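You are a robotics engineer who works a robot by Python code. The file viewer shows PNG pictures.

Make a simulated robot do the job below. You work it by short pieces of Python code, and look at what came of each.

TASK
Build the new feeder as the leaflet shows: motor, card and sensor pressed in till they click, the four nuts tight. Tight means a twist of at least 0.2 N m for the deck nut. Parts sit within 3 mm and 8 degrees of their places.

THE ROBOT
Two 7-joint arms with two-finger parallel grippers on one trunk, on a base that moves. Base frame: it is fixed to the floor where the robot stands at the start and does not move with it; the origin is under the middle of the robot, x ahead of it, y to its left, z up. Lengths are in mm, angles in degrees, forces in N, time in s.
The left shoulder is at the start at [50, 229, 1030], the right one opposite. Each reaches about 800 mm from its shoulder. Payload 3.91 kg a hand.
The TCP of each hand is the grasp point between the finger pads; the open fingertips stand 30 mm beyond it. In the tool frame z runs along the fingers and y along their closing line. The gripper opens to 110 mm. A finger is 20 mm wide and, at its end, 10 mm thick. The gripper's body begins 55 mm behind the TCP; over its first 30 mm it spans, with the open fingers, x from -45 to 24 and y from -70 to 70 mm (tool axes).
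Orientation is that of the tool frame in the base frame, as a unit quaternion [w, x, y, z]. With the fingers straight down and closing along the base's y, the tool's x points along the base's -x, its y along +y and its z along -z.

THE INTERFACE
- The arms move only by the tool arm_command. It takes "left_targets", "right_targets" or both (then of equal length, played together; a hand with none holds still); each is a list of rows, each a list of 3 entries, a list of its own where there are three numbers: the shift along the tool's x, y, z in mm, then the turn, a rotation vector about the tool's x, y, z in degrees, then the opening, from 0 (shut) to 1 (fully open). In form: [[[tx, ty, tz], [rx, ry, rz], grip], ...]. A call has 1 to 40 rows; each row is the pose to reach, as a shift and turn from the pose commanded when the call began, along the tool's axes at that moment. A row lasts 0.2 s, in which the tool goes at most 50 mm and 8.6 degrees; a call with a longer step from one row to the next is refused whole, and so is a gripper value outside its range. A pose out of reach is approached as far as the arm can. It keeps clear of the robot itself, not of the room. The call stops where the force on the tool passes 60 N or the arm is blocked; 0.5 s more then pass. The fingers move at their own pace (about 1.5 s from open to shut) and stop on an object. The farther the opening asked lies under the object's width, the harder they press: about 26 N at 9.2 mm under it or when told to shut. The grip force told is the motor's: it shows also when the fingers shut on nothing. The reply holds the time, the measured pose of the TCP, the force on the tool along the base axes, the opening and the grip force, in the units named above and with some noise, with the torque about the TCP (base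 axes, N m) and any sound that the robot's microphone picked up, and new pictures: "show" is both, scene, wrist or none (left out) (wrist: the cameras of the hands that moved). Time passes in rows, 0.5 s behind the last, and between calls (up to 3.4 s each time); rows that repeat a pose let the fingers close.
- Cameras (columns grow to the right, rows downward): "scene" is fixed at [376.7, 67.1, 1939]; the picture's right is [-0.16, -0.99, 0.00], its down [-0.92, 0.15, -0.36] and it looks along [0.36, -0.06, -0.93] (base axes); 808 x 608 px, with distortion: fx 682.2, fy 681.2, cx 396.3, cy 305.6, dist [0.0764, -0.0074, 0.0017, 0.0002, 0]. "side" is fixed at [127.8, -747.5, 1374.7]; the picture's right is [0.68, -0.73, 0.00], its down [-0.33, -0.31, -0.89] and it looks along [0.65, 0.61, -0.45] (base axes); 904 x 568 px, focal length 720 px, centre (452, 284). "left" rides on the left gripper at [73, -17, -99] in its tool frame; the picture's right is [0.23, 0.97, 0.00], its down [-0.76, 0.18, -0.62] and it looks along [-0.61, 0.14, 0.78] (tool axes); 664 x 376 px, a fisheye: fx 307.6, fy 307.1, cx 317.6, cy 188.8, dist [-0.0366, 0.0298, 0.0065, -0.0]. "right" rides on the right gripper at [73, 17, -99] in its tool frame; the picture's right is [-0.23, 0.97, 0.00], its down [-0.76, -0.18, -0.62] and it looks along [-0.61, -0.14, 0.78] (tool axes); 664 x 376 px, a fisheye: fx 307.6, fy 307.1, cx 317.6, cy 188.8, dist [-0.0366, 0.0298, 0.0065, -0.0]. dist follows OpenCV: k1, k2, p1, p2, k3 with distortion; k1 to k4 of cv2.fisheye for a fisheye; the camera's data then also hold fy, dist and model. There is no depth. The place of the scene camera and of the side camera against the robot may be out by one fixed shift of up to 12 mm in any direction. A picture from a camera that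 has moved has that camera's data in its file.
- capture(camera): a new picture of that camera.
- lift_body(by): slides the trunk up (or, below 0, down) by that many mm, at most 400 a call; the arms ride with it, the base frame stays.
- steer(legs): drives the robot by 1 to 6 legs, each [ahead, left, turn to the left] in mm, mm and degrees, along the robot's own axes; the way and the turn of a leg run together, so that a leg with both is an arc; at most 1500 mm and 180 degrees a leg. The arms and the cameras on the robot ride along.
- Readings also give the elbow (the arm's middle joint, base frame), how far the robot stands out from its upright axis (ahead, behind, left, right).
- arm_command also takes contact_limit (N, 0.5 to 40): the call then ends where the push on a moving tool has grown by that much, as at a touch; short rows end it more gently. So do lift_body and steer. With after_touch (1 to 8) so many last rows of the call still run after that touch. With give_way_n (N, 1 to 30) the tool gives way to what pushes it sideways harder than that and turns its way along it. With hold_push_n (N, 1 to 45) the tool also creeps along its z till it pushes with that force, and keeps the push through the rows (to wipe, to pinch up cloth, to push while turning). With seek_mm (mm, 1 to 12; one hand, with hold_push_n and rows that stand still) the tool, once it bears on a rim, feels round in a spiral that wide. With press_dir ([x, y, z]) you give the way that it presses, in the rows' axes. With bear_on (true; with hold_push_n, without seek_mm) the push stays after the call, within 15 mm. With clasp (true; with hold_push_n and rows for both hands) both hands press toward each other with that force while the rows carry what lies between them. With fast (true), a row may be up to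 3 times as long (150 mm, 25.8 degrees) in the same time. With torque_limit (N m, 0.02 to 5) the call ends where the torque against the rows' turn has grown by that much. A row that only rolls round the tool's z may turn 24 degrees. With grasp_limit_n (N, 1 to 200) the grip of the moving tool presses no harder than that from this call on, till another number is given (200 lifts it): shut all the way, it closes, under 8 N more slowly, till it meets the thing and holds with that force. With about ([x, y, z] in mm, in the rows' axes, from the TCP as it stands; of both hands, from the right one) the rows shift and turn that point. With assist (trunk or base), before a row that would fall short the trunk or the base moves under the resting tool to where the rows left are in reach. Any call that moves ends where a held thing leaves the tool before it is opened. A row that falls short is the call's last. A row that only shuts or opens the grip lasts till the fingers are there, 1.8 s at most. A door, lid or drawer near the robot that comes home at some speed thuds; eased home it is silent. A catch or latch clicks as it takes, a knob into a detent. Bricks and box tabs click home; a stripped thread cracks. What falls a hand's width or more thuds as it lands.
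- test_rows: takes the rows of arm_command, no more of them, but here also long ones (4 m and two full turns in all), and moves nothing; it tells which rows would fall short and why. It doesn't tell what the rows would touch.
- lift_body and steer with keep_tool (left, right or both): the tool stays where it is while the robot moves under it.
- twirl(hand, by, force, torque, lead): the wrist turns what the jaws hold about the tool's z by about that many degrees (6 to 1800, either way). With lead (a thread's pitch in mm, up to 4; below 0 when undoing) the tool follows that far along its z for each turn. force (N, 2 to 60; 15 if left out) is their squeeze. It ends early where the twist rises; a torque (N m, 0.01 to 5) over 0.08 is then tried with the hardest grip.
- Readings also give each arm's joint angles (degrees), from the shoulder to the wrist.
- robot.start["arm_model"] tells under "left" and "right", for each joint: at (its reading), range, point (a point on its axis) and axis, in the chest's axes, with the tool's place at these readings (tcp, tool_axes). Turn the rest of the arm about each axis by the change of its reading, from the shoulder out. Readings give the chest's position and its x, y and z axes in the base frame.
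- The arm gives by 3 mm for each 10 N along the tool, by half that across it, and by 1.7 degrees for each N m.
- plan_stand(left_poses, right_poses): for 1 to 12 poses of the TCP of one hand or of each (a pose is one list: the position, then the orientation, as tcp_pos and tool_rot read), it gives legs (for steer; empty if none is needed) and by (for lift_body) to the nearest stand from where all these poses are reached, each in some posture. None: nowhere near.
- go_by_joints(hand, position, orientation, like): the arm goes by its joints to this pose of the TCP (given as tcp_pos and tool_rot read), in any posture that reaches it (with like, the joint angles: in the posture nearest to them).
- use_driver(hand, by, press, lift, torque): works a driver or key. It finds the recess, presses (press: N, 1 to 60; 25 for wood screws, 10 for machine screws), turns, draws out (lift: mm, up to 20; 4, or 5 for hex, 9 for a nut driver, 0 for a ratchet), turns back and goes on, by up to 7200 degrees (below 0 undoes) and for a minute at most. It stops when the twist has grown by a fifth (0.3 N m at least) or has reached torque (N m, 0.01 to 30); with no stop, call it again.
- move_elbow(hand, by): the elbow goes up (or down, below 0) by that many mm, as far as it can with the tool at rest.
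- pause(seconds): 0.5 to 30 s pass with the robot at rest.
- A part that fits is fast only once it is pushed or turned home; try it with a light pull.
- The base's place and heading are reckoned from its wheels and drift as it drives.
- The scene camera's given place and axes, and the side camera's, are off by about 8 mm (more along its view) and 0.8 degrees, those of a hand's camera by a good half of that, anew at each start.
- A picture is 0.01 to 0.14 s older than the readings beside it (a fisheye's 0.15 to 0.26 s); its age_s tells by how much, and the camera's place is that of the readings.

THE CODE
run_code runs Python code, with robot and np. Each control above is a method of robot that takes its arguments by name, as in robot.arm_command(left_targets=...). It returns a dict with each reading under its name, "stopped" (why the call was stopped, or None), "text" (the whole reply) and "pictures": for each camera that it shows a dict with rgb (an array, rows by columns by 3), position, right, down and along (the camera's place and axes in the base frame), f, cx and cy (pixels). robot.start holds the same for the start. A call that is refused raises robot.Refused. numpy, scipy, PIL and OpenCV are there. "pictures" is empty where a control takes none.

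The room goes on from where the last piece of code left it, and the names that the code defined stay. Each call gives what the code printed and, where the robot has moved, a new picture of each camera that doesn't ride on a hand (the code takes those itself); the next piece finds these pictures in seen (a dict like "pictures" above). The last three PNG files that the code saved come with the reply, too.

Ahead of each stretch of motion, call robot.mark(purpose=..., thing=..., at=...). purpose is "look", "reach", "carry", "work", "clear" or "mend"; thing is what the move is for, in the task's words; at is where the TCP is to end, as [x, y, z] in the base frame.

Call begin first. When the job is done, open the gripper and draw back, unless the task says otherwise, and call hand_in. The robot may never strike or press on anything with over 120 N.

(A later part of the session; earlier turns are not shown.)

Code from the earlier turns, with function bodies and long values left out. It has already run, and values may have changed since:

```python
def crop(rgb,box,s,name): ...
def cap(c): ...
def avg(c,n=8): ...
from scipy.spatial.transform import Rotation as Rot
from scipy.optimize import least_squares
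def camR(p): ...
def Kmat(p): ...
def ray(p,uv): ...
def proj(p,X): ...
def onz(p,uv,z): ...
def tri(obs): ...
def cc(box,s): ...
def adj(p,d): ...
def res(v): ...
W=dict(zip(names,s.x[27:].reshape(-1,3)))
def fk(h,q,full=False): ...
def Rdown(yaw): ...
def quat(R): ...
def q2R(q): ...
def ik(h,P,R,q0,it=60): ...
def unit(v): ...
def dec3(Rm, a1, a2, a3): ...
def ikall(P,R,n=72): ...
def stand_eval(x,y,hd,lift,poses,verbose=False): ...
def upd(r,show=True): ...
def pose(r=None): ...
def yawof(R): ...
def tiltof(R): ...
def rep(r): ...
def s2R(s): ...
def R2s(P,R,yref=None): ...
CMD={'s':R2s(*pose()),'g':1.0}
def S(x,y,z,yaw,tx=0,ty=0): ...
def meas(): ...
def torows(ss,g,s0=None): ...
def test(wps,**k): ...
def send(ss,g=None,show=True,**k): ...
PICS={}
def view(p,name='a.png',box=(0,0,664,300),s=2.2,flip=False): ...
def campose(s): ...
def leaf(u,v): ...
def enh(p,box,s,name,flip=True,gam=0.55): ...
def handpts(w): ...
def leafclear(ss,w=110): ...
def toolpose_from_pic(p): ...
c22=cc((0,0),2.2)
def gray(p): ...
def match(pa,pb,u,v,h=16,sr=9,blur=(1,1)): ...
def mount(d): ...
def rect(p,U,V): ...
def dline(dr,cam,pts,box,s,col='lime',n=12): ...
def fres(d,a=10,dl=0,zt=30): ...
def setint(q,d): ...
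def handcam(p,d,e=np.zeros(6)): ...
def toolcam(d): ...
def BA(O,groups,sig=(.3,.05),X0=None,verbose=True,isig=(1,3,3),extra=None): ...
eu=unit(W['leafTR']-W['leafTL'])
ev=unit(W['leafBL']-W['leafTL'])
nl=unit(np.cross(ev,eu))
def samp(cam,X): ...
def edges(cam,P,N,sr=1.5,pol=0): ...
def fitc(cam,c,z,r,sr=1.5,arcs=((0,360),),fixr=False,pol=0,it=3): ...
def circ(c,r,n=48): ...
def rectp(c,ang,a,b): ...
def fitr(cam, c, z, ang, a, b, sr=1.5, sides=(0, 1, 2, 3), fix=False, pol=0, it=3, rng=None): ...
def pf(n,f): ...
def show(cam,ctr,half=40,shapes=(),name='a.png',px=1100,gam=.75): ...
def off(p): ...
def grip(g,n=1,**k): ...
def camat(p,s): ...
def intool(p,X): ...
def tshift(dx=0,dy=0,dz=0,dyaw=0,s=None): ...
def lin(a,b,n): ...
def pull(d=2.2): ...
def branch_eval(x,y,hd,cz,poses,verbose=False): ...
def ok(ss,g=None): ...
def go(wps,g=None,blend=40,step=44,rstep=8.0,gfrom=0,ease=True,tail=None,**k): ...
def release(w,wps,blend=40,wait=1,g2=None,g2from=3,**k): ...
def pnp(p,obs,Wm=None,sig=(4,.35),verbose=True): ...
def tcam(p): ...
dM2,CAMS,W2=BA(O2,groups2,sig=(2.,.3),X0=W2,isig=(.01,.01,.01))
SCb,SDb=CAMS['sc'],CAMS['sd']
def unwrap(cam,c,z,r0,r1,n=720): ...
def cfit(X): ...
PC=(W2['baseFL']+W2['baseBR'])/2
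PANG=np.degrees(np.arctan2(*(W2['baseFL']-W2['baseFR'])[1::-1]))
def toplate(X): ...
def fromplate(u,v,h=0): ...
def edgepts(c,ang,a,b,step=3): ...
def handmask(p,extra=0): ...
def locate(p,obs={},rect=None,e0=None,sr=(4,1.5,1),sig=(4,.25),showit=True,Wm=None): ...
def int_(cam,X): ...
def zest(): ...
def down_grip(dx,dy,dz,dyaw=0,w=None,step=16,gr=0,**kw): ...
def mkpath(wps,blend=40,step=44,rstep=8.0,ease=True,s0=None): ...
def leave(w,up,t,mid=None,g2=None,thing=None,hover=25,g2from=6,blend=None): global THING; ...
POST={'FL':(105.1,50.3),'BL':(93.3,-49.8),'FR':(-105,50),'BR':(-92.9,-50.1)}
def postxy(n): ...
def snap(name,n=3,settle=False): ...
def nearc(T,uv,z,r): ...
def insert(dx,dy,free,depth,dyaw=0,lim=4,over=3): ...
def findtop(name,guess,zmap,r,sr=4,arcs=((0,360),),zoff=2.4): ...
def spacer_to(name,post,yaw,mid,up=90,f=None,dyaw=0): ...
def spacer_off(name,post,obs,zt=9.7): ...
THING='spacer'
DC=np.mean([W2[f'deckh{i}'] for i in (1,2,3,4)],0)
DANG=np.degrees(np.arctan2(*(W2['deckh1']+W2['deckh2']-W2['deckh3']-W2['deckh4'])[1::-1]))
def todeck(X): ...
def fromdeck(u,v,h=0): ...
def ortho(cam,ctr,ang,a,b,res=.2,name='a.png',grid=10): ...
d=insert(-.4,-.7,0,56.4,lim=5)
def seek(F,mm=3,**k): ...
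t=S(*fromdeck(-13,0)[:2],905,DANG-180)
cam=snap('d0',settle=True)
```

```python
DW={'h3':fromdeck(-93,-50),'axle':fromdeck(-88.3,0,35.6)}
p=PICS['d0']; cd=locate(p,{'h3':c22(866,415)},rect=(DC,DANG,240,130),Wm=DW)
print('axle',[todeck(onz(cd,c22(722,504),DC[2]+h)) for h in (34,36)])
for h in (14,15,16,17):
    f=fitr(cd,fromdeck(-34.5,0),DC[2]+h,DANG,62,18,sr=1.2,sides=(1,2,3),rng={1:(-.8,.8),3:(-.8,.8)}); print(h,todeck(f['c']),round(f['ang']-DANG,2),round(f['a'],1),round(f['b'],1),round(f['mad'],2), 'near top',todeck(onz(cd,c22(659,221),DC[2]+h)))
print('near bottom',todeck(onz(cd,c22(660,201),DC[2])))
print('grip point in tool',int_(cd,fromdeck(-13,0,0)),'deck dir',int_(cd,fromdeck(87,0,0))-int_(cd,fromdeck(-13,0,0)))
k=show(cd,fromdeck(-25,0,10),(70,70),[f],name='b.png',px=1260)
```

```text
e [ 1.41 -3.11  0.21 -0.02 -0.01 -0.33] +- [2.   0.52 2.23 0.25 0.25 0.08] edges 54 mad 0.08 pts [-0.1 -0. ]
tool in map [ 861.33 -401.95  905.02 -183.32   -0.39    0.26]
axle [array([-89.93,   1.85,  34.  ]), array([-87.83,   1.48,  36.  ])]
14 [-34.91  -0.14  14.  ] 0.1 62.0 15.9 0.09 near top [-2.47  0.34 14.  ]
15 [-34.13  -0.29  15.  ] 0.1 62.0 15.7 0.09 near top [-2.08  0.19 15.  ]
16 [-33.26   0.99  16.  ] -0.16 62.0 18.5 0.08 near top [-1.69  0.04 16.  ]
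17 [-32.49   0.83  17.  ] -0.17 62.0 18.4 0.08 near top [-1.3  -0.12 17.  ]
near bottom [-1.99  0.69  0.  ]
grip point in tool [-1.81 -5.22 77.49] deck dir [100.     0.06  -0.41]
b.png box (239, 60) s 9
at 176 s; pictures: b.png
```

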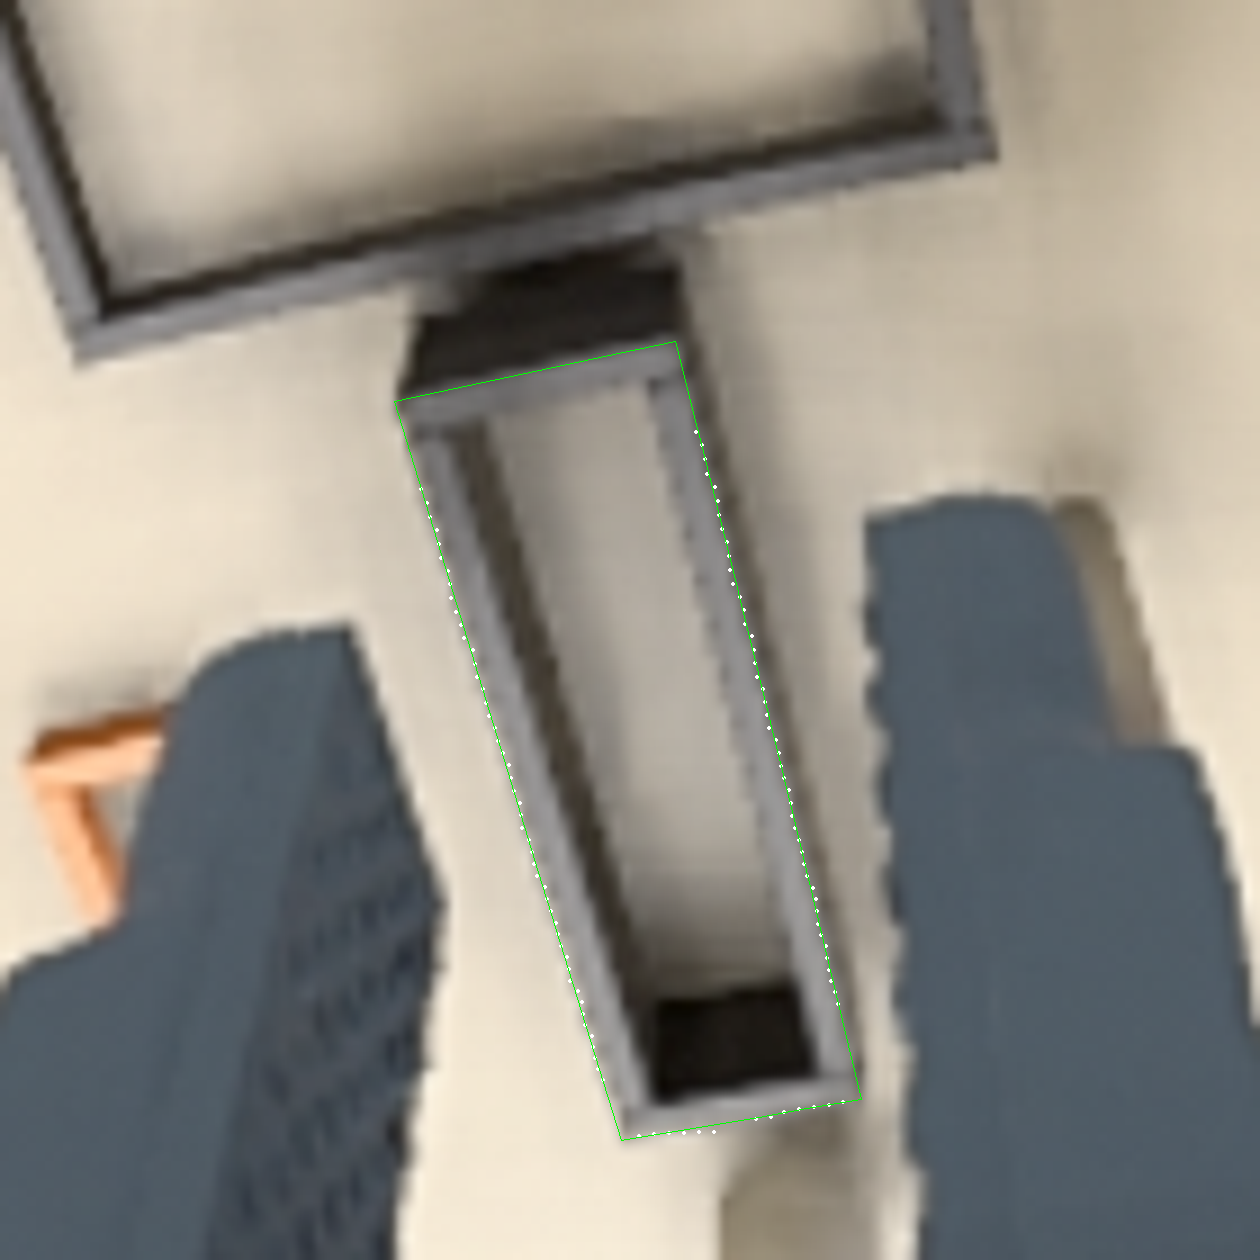

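```python
import inspect
p=snap('d1'); view(p,'a.png')
print(W.keys(), W2.keys())
```

```text
d1 pic [ 859.92 -398.84  904.81 -182.99   -0.38    0.27] -cmd [ 0.45 -1.67 -0.19  0.37] -read [ 0.72 -0.14  0.31]
dict_keys(['ax1', 'ax2', 'baseBR', 'baseFL', 'baseFR', 'blue', 'deckc1', 'deckc2', 'deckc4', 'deckh1', 'deckh2', 'deckh3', 'deckh4', 'hopA', 'hopB', 'hopC', 'hopD', 'leafBL', 'leafBR', 'leafTL', 'leafTR', 'matBR', 'matFL', 'matFR', 'motor', 'nut1', 'nut2', 'nut3', 'nut4', 'pin', 'pin2', 'postBL', 'postBR', 'postFL', 'postFR', 'red', 'sp1', 'sp2', 'sp3', 'sp4', 'wheel', 'white', 'cardL', 'cardR', 'cubeB', 'cubeR', 'logA', 'logB', 'matBL', 'ring1', 'rplug', 'y0', 'y1', 'y2', 'y3', 'y4', 'y5']) dict_keys(['L102_122', 'L102_146', 'L102_218', 'L102_266', 'L126_146', 'L126_218', 'L126_242', 'L126_266', 'L150_146', 'L150_266', 'L150_74', 'L150_98', 'L174_146', 'L174_194', 'L174_218', 'L174_266', 'L198_194', 'L198_218', 'L198_242', 'L198_266', 'L222_146', 'L222_218', 'L222_266', 'L246_242', 'L270_242', 'L270_266', 'L294_170', 'L294_242', 'L294_266', 'L30_50', 'L30_74', 'L318_170', 'L318_194', 'L318_218', 'L318_242', 'L342_170', 'L342_194', 'L342_218', 'L342_266', 'L366_170', 'L366_194', 'L366_218', 'L366_266', 'L390_170', 'L390_218', 'L390_242', 'L390_266', 'L78_122', 'L78_242', 'L78_266', 'L78_98', 'ax1', 'ax2', 'baseBR', 'baseFL', 'baseFR', 'blue', 'cardL', 'cardR', 'cubeB', 'cubeR', 'deckc1', 'deckc2', 'deckc4', 'deckh1', 'deckh2', 'deckh3', 'deckh4', 'hopA', 'hopB', 'hopC', 'hopD', 'leafBL', 'leafBR', 'leafTL', 'leafTR', 'logA', 'logB', 'matBL', 'matBR', 'matFL', 'matFR', 'motor', 'nut1', 'nut2', 'nut3', 'nut4', 'pin', 'pin2', 'postBL', 'postBR', 'postFL', 'postFR', 'red', 'ring1', 'rplug', 'sp1', 'sp2', 'sp3', 'sp4', 'wheel', 'white', 'y0', 'y1', 'y2', 'y3', 'y4', 'y5',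 'mshaft'])
at 176 s; pictures: a.png
```

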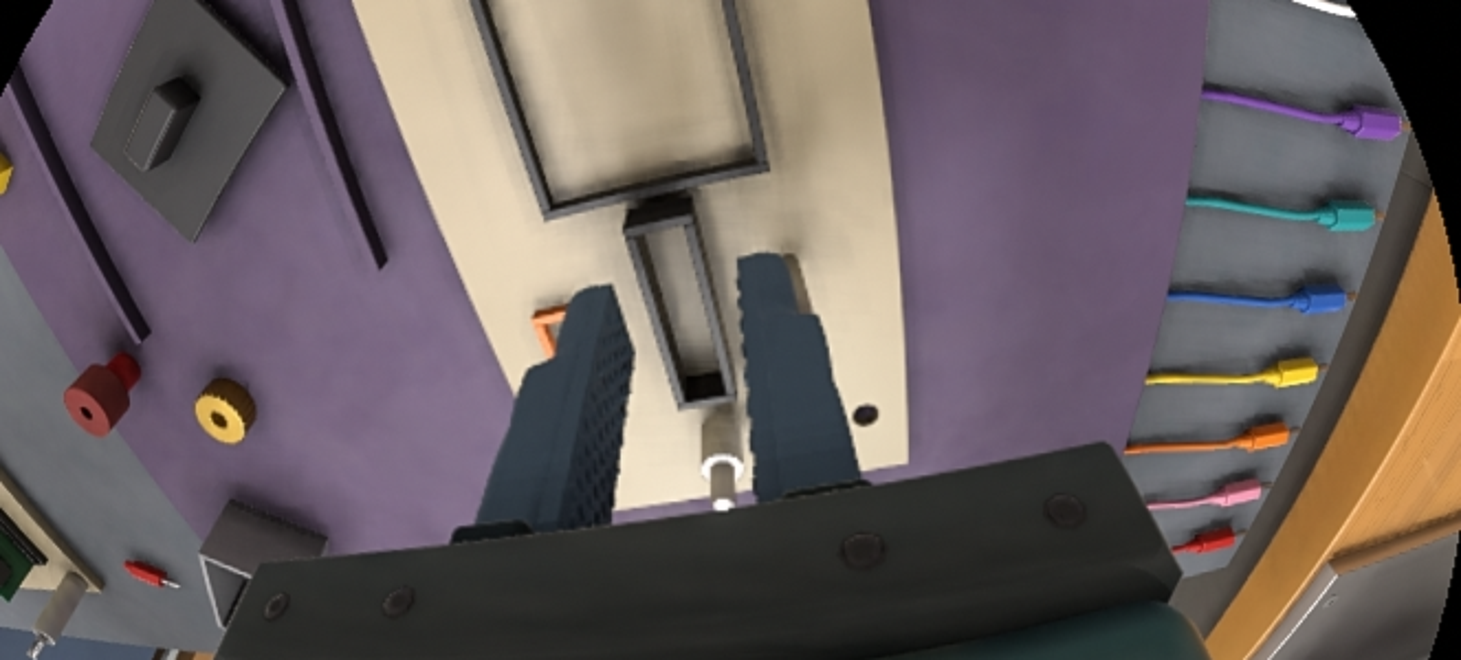

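```python
T=tcam(PICS['d1'])
for z in (59.5,61.5):
  for uv in [(625,233),(692,218),(735,402),(679,409)]:
    print(z,onz(T,c22(*uv),z))
```

```text
59.5 [  8.95 -14.28  59.5 ]
59.5 [ 9.12  3.62 59.5 ]
59.5 [-51.99   2.87  59.5 ]
59.5 [-50.99 -14.38  59.5 ]
61.5 [  8.16 -14.72  61.5 ]
61.5 [ 8.33  3.4  61.5 ]
61.5 [-53.53   2.65  61.5 ]
61.5 [-52.52 -14.82  61.5 ]
at 176 s; pictures: none, as the robot has not moved
```

```python
r=down_grip(-1,-5.4,40)
p=snap('d2'); view(p,'a.png')
```

```text
t=178.1 P=[ 858.9 -394.1  865.3] yaw=176.6 tilt=[-0.46 -0.22] F=[-0.6  1.1 -0.1] T=[0.03 0.01 0.13] w=18.5 gf=26.5 q=[ 47  90 -83  72 -77  56   6] cz=1229.7 right joints allow a turn about the tool's z of: [160.0, -170.0]
d2 pic [ 859.67 -394.15  865.34 -183.39   -0.21    0.33] -cmd [ 0.87 -2.44  0.34 -0.03] -read [ 0.77 -0.05  0.04]
at 178 s; pictures: scene, side, a.png
```

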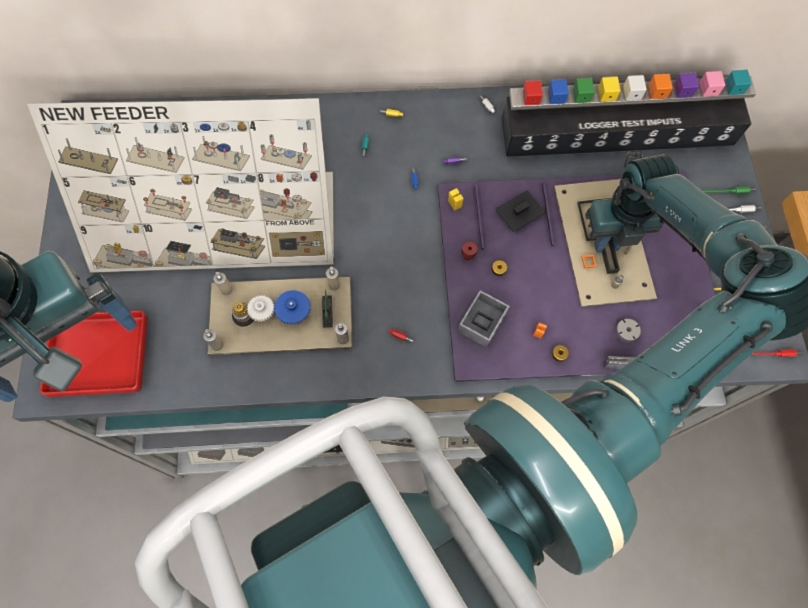

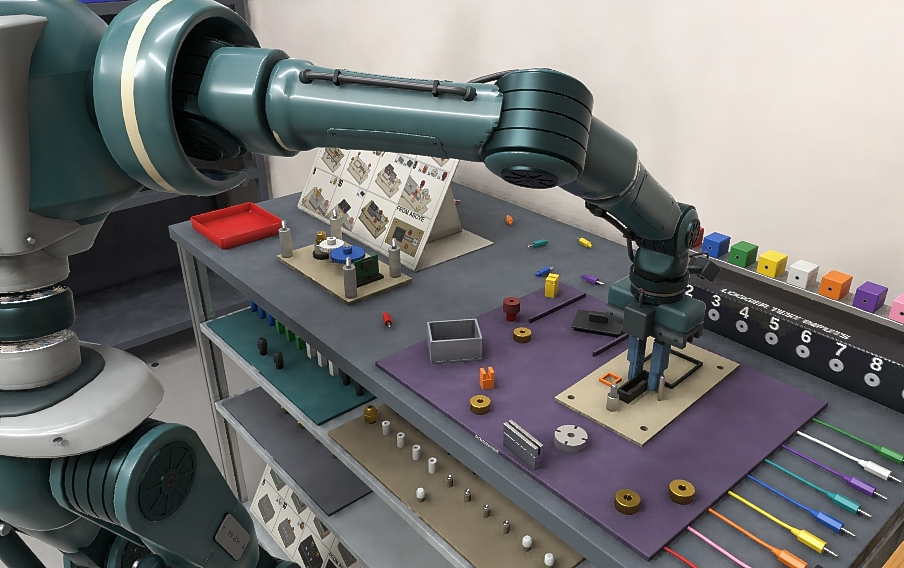

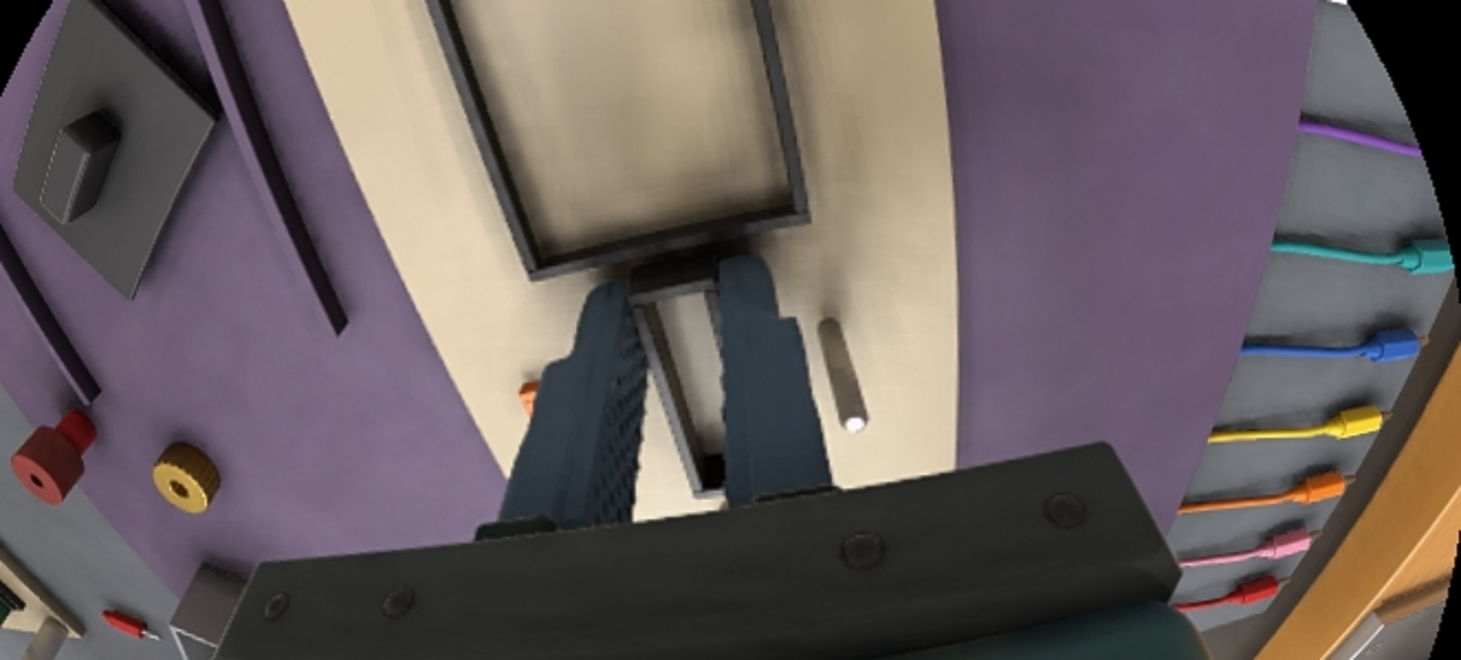

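```python
p=snap('d2')
T=tcam(PICS['d2'])
for uv in [(531,279),(809,222)]: print([onz(T,c22(*uv),z) for z in (31,35)])
print('pin',onz(T,c22(854,424),-1), onz(T,c22(828,325),35))
T1=tcam(PICS['d1'])
for uv in [(545,219),(768,170)]: print([onz(T1,c22(*uv),z) for z in (71,75)])
print('hole',onz(T1,c22(865,414),75),onz(T1,c22(865,414),77))
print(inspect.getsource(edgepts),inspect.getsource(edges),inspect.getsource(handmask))
def deckclear(ss,du=-13):
    m=1e9
    pts=np.array([(u-du,v,z) for u in np.linspace(-120,120,9) for v in(-65,65) for z in (35,39)],float)
    for s in ss:
        X=s[:3]+pts@s2R(s).T-W['leafTL']; u=X@eu; v=X@ev; n=X@nl
        du_=np.maximum(0,np.maximum(-u,u-424)); dv=np.maximum(0,np.maximum(-v,v-303))
        d=np.where((du_==0)&(dv==0),n,np.sqrt(du_**2+dv**2+n**2)); m=min(m,d.min())
    return round(m,1)
g=fromplate(-13,0); t=S(g[0],g[1]+2.5,946,PANG-180)
c=CMD['s']
wp=[c+[0,0,70,0,0,0],S(815,-110,962,-125),t+[-3,0,14,0,0,0],t]
ss=mkpath(wp,blend=[45,150,12]); print(np.round(ss,1)); print(deckclear(ss),leafclear(ss,20)); test(wp,blend=[45,150,12])
```

```text
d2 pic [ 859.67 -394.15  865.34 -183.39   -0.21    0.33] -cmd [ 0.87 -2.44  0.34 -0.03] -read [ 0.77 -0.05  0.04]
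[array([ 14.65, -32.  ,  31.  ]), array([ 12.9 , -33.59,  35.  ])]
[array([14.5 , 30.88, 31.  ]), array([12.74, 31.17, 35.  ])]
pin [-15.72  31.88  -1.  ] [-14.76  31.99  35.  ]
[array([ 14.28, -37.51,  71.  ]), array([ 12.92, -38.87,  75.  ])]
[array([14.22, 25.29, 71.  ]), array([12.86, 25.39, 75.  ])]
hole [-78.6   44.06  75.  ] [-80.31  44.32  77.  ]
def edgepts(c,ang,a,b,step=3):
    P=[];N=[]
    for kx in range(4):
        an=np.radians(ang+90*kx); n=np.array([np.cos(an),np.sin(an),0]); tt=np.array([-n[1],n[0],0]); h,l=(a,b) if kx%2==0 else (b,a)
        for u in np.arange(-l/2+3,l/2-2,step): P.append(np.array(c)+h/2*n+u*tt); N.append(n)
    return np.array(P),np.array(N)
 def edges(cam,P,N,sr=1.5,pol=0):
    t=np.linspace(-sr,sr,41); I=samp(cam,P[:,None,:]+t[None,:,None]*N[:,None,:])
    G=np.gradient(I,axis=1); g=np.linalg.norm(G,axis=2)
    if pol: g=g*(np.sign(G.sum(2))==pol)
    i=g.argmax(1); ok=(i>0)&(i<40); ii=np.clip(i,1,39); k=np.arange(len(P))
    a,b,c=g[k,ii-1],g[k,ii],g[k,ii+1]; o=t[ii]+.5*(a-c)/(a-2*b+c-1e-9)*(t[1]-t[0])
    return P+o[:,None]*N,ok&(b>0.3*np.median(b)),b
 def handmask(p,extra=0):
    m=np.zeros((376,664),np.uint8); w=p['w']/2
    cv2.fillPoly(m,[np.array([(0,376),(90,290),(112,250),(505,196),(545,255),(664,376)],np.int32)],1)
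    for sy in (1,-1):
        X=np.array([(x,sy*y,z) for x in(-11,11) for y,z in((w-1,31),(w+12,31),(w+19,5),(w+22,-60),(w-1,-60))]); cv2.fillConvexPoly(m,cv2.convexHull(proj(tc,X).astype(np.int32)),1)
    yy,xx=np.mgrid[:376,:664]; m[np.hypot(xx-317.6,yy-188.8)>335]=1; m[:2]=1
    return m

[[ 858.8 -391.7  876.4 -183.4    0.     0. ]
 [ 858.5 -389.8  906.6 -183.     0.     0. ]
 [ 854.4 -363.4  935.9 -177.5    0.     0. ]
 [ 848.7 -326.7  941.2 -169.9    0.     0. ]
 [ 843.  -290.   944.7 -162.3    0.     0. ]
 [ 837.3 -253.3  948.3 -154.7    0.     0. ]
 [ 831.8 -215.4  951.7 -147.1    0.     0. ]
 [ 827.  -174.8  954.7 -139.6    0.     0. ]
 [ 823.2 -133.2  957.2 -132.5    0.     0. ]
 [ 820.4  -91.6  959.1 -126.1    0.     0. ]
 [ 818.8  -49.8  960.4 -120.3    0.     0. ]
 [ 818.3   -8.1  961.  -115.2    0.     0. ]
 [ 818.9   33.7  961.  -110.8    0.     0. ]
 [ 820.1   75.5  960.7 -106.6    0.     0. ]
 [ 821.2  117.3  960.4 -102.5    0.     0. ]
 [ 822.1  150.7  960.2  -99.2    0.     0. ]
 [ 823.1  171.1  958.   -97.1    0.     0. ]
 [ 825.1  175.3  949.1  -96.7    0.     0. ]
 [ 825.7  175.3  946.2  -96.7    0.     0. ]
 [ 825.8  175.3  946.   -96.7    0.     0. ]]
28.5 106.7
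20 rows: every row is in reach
at 178 s; pictures: scene, side
```

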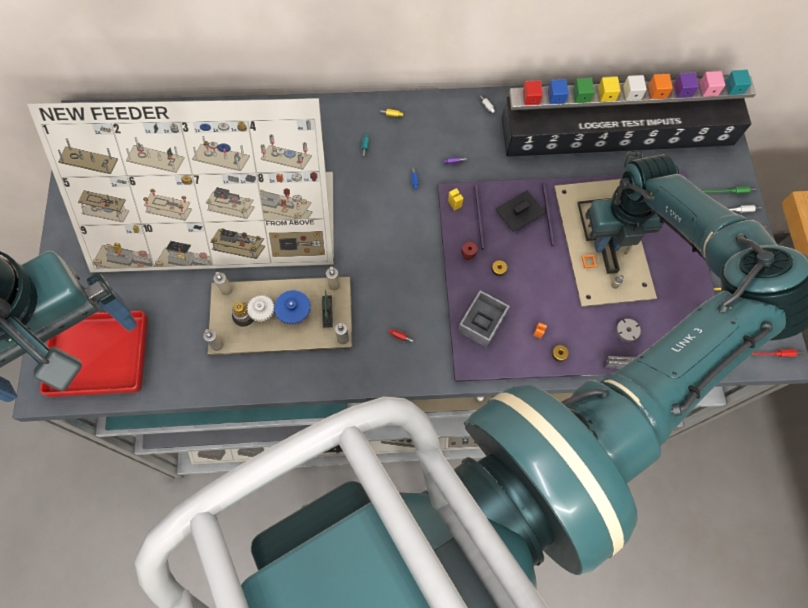

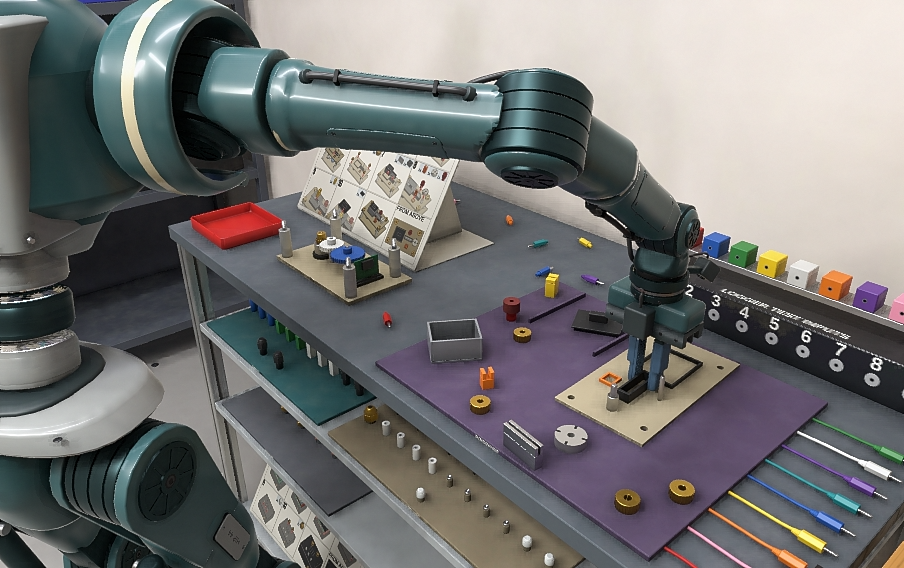

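```python
wp=[c+[0,0,70,0,0,0],S(805,-130,960,-113),t+[-3,0,12,0,0,0],t]
ss=mkpath(wp,blend=[45,150,12]); print(len(ss),deckclear(ss))
robot.mark(purpose='carry',thing='deck',at=t[:3].tolist())
r=go(wp,blend=[45,150,12])
p=snap('d3',settle=True); view(p,'a.png')
```

```text
21 46.1
t=182.5 P=[827.6 173.9 945.2] yaw=-96.6 tilt=[-0.23  0.26] F=[ 1.7 -0.1 -4.9] T=[-0.08  0.    0.02] w=18.5 gf=26.1 q=[  68   29  -74   86 -110   93   -4] cz=1229.2 right joints allow a turn about the tool's z of: [190.0, -170.0]
d3 pic [826.3  173.34 945.87 -96.79   0.3    0.08] -cmd [ 0.52 -1.95 -0.13 -0.06] -read [-1.2  -0.56  0.27]
at 183 s; pictures: scene, side, a.png
```

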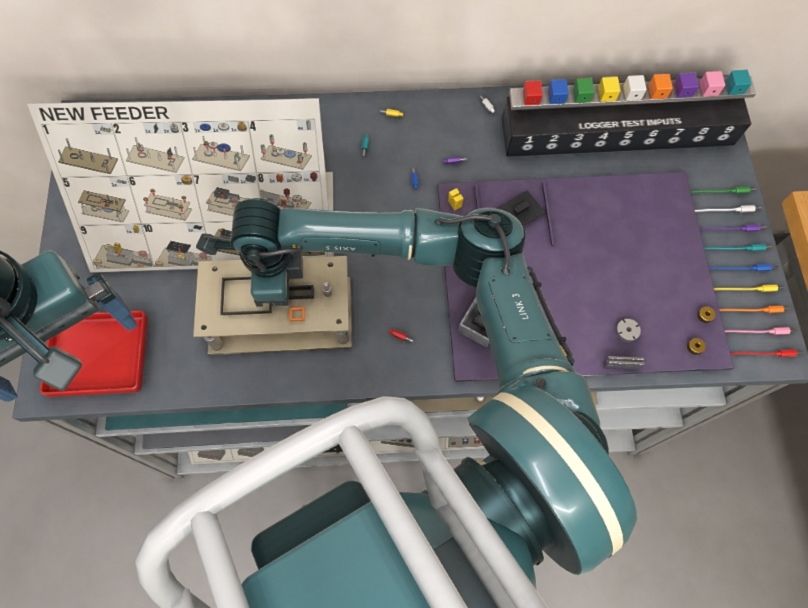

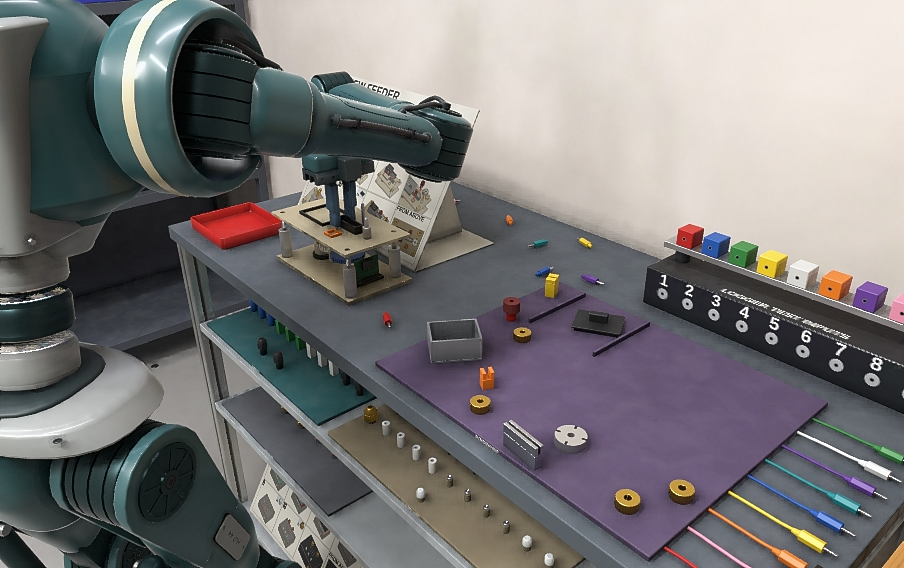

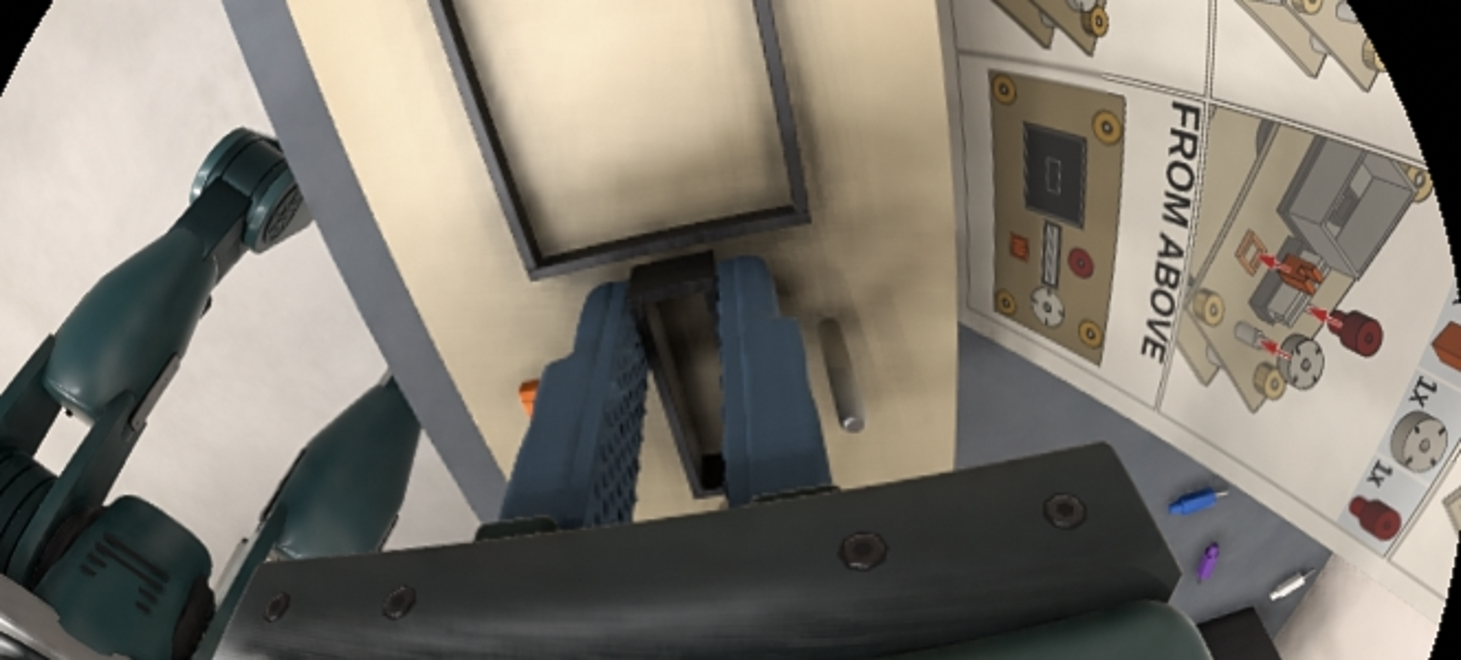

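```python
def fixed(n=10):
    a=dict(SCb); a['rgb']=avg('scene',n)['rgb']; b=dict(SDb); b['rgb']=avg('side',n)['rgb']; return a,b
A,B=fixed()
zt=946-2.4-35
hs=[circ(np.r_[fromplate(*POST[k])[:2],zt],4.5) for k in POST]
ps=[circ(fromplate(*POST[k],69.4),3.5) for k in POST]
m1=show(A,fromplate(0,0,80),(90,55),hs,'a.png',px=1500)
m2=show(B,fromplate(0,0,60),(80,60),hs+ps,'b.png',px=1500)
m3=show(SCb,fromplate(0,0,80),(90,55),ps,'c.png',px=1500)
```

```text
a.png box (183, 241) s 8
b.png box (259, 176) s 9
c.png box (183, 241) s 8
at 183 s; pictures: a.png, b.png, c.png
```

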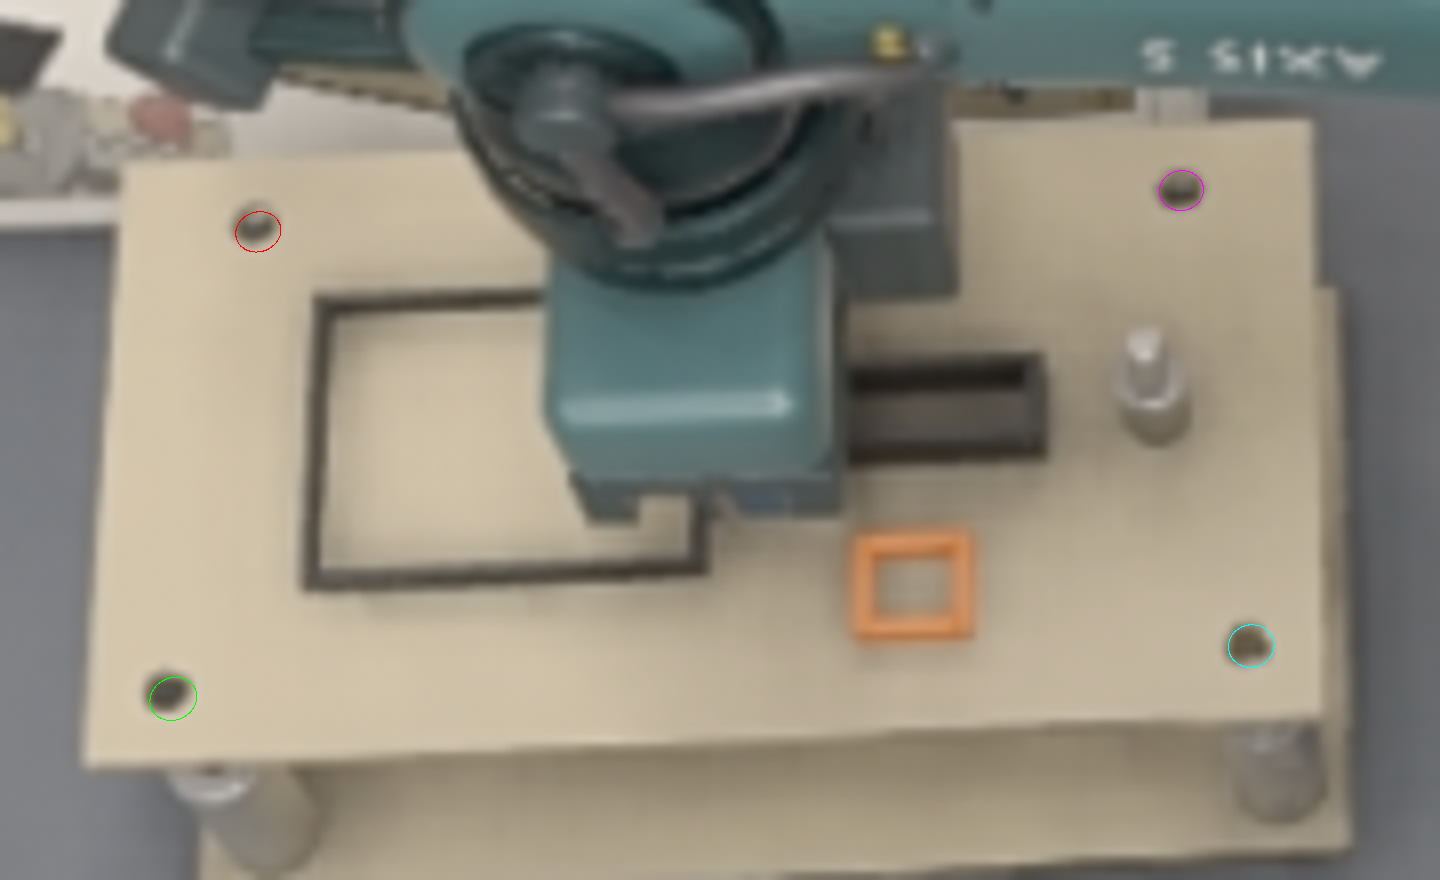

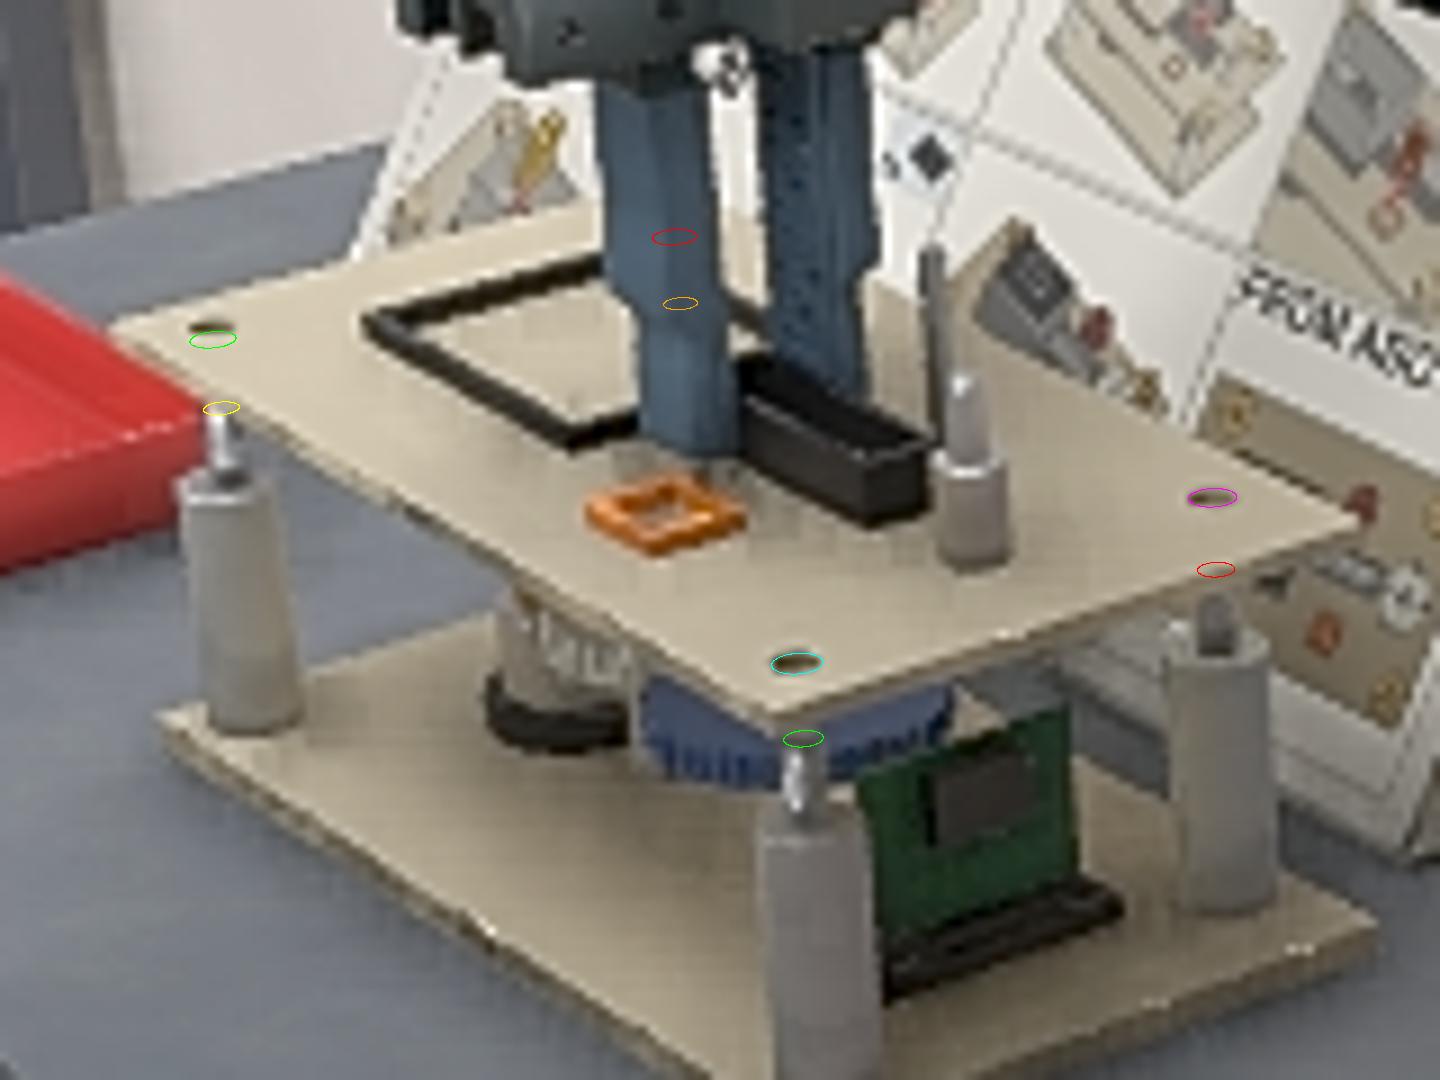

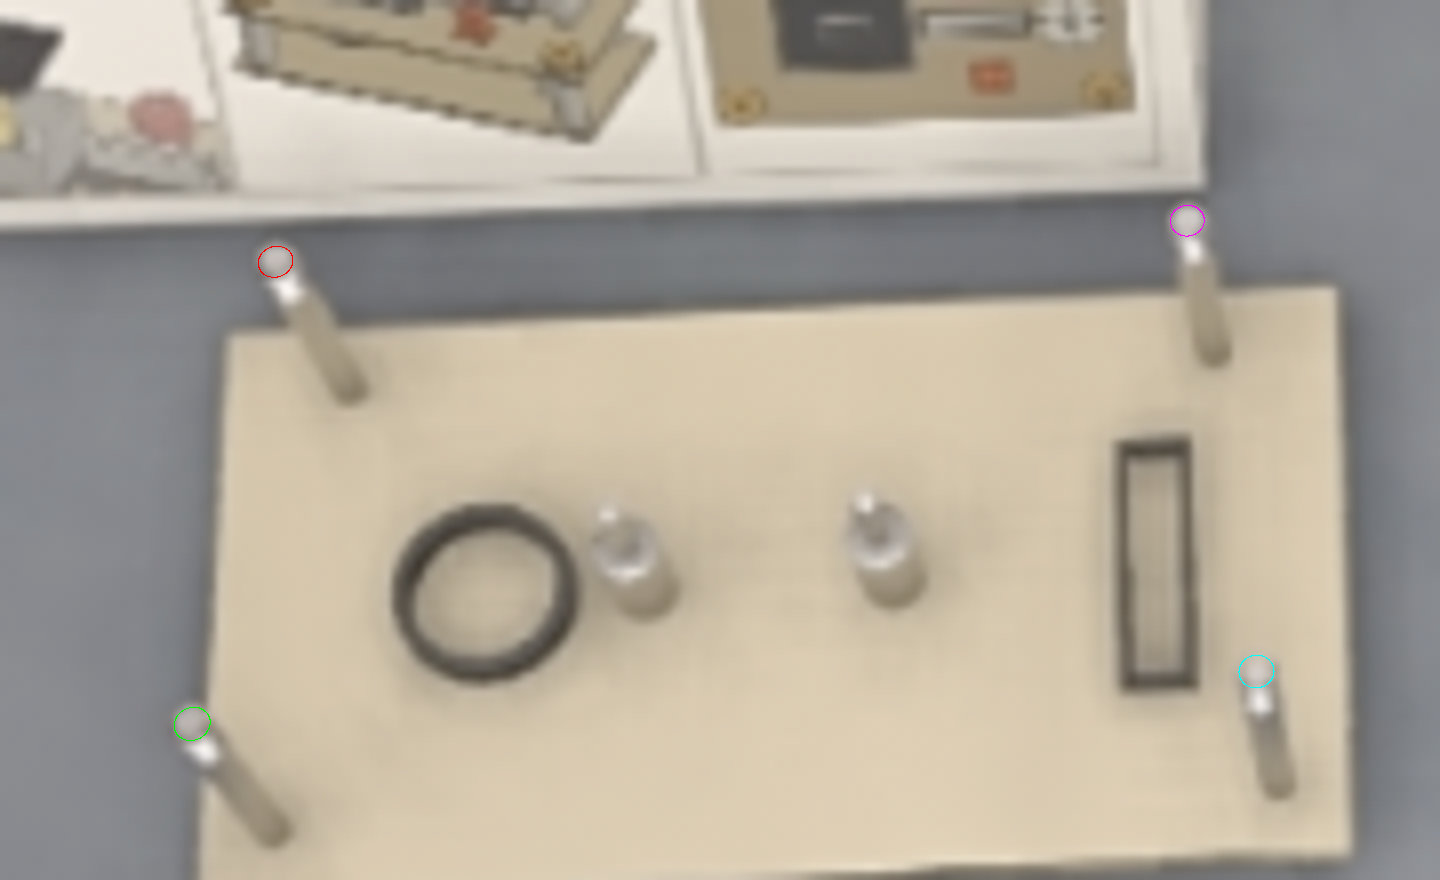

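```python
oA={'FL':m1(168,693),'BL':m1(256,225),'FR':m1(1249,645),'BR':m1(1181,189)}
oB={'FL':m2(212,327),'FR':m2(795,662),'BR':m2(1211,497)}
for k in oB: X,e=tri([(A,oA[k]),(B,oB[k])]); print(k,toplate(X)-np.r_[POST[k],0],e)
def dk(x,u,v,h=0): 
    q=Rot.from_rotvec(np.radians(x[3:])).apply([u,v,h])+x[:3]; return fromplate(*q)
def f(x): return np.concatenate([proj(A,dk(x,*POST[k]))-oA[k] for k in oA]+[proj(B,dk(x,*POST[k]))-oB[k] for k in oB])
s=least_squares(f,[0,0,85,0,0,0]); print(s.x,np.round(s.fun,2))
# post tops in same cameras
pa={'FL':m3(192,724),'BL':m3(276,262),'FR':m3(1256,671),'BR':m3(1187,220)}
for k in pa: print(k,toplate(onz(SCb,pa[k],PC[2]+69.4))[:2]-POST[k])
for k,uv in {'FL':(229,478),'FR':(813,830),'BR':(1218,645)}.items(): print(k,'spacer top',toplate(onz(B,m2(*uv),PC[2]+52))[:2]-POST[k])
# hand cam: deck in tool
T=tcam(PICS['d3'])
for nm in('d2','d3'):
    T=tcam(PICS[nm]); f1=fitr(T,(13,-.6),35,0,240,130,sr=3,sides=(1,3),rng={1:(-.05,.45),3:(-.45,0.1)}); pf(nm,f1)
show(T,(0,0,35),(330,150),[f1],'a.png',px=1400)
```

```text
FL [ 0.41 -0.33 86.56] [np.float64(0.00027563860443125925), np.float64(0.0002756386046094979)]
FR [ 0.49 -0.01 84.26] [np.float64(0.15172032302497765), np.float64(0.1517203230251242)]
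BR [ 0.16 -0.02 84.25] [np.float64(0.24334409320065103), np.float64(0.2433440932003422)]
[ 0.26 -0.19 85.35  0.1  -0.6  -0.14] [ 0.03 -0.06 -0.11  0.06  0.03  0.11 -0.05  0.16  0.07  0.01  0.08 -0.05  0.11 -0.07]
FL [0.04 0.02]
BL [-0.09  0.06]
FR [ 0.09 -0.11]
BR [ 0.07 -0.17]
FL spacer top [ 5.41 -2.45]
FR spacer top [-1.37  0.4 ]
BR spacer top [ 3.72 -2.22]
d2 [281.08  -2.37  35.  ] ang=-0.39 a=240.00 b=130.12 mad=0.08
d3 [-523.93    2.34   35.  ] ang=-0.38 a=240.00 b=130.21 mad=0.35
a.png box (-19, -16) s 2
at 183 s; pictures: a.png
```

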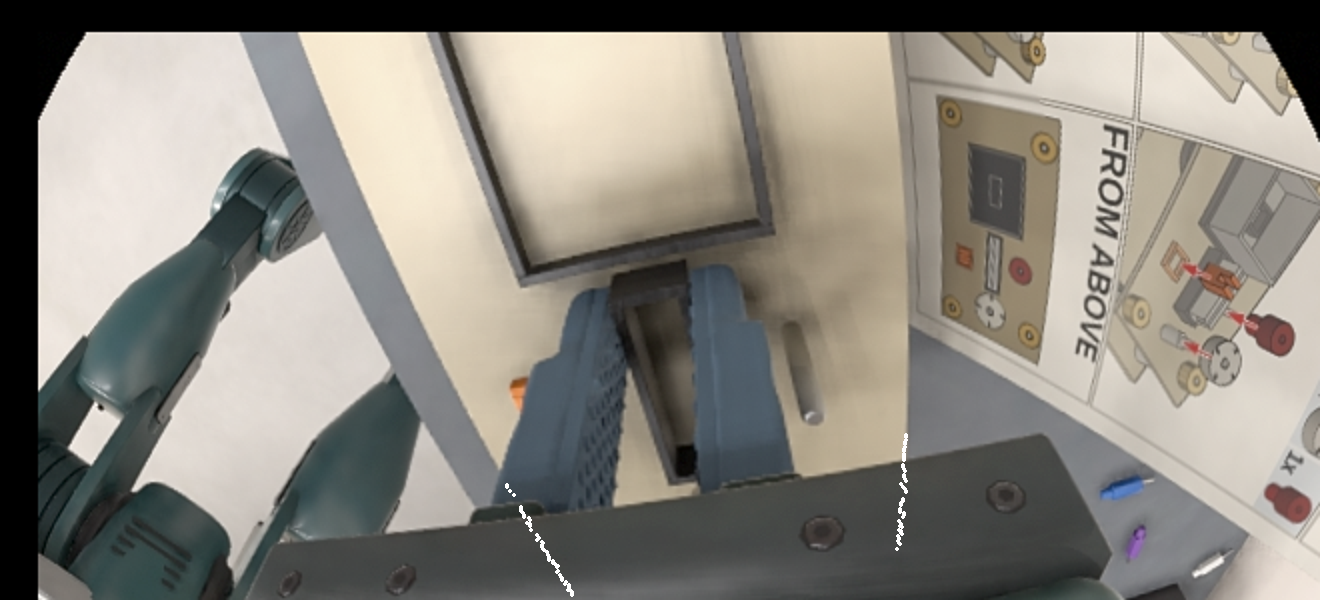

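```python
c=CMD['s'].copy(); z0=c[2]
a=c+[-.1,0.1,-8,.12,-.55,0]; b=a-[0,0,25,0,0,0]
robot.mark(purpose='carry',thing='deck',at=(c[:3]-[0,0,29.4]).tolist())
r=send(lin(c,a,3)+lin(a,a-[0,0,7,0,0,0],3)+lin(a-[0,0,7,0,0,0],b,4),contact_limit=7)
print('sank',z0-zest())
A,B=fixed(6); m2=show(B,fromplate(0,0,60),(80,60),[],'b.png',px=1300)
```

```text
t=185.7 P=[826.4 174.1 919.6] yaw=-96.5 tilt=[ 0.06 -0.41] F=[ 0.1 -0.2 -3. ] T=[-0.07 -0.02  0.02] w=18.5 gf=26.1 q=[  66   28  -76   84 -112   90   -4] cz=1229.2 right joints allow a turn about the tool's z of: [200.0, -170.0] stopped in row 10 (right hand): the force on the tool changed by as much as was asked; the commanded pose now lies on the row's line, as far along as the tool got
STOPPED stopped in row 10 (right hand): the force on the tool changed by as much as was asked; the commanded pose now lies on the row's line, as far along as the tool got
sank 26.399999999999977
b.png box (259, 176) s 8
at 186 s; pictures: scene, side, b.png
```

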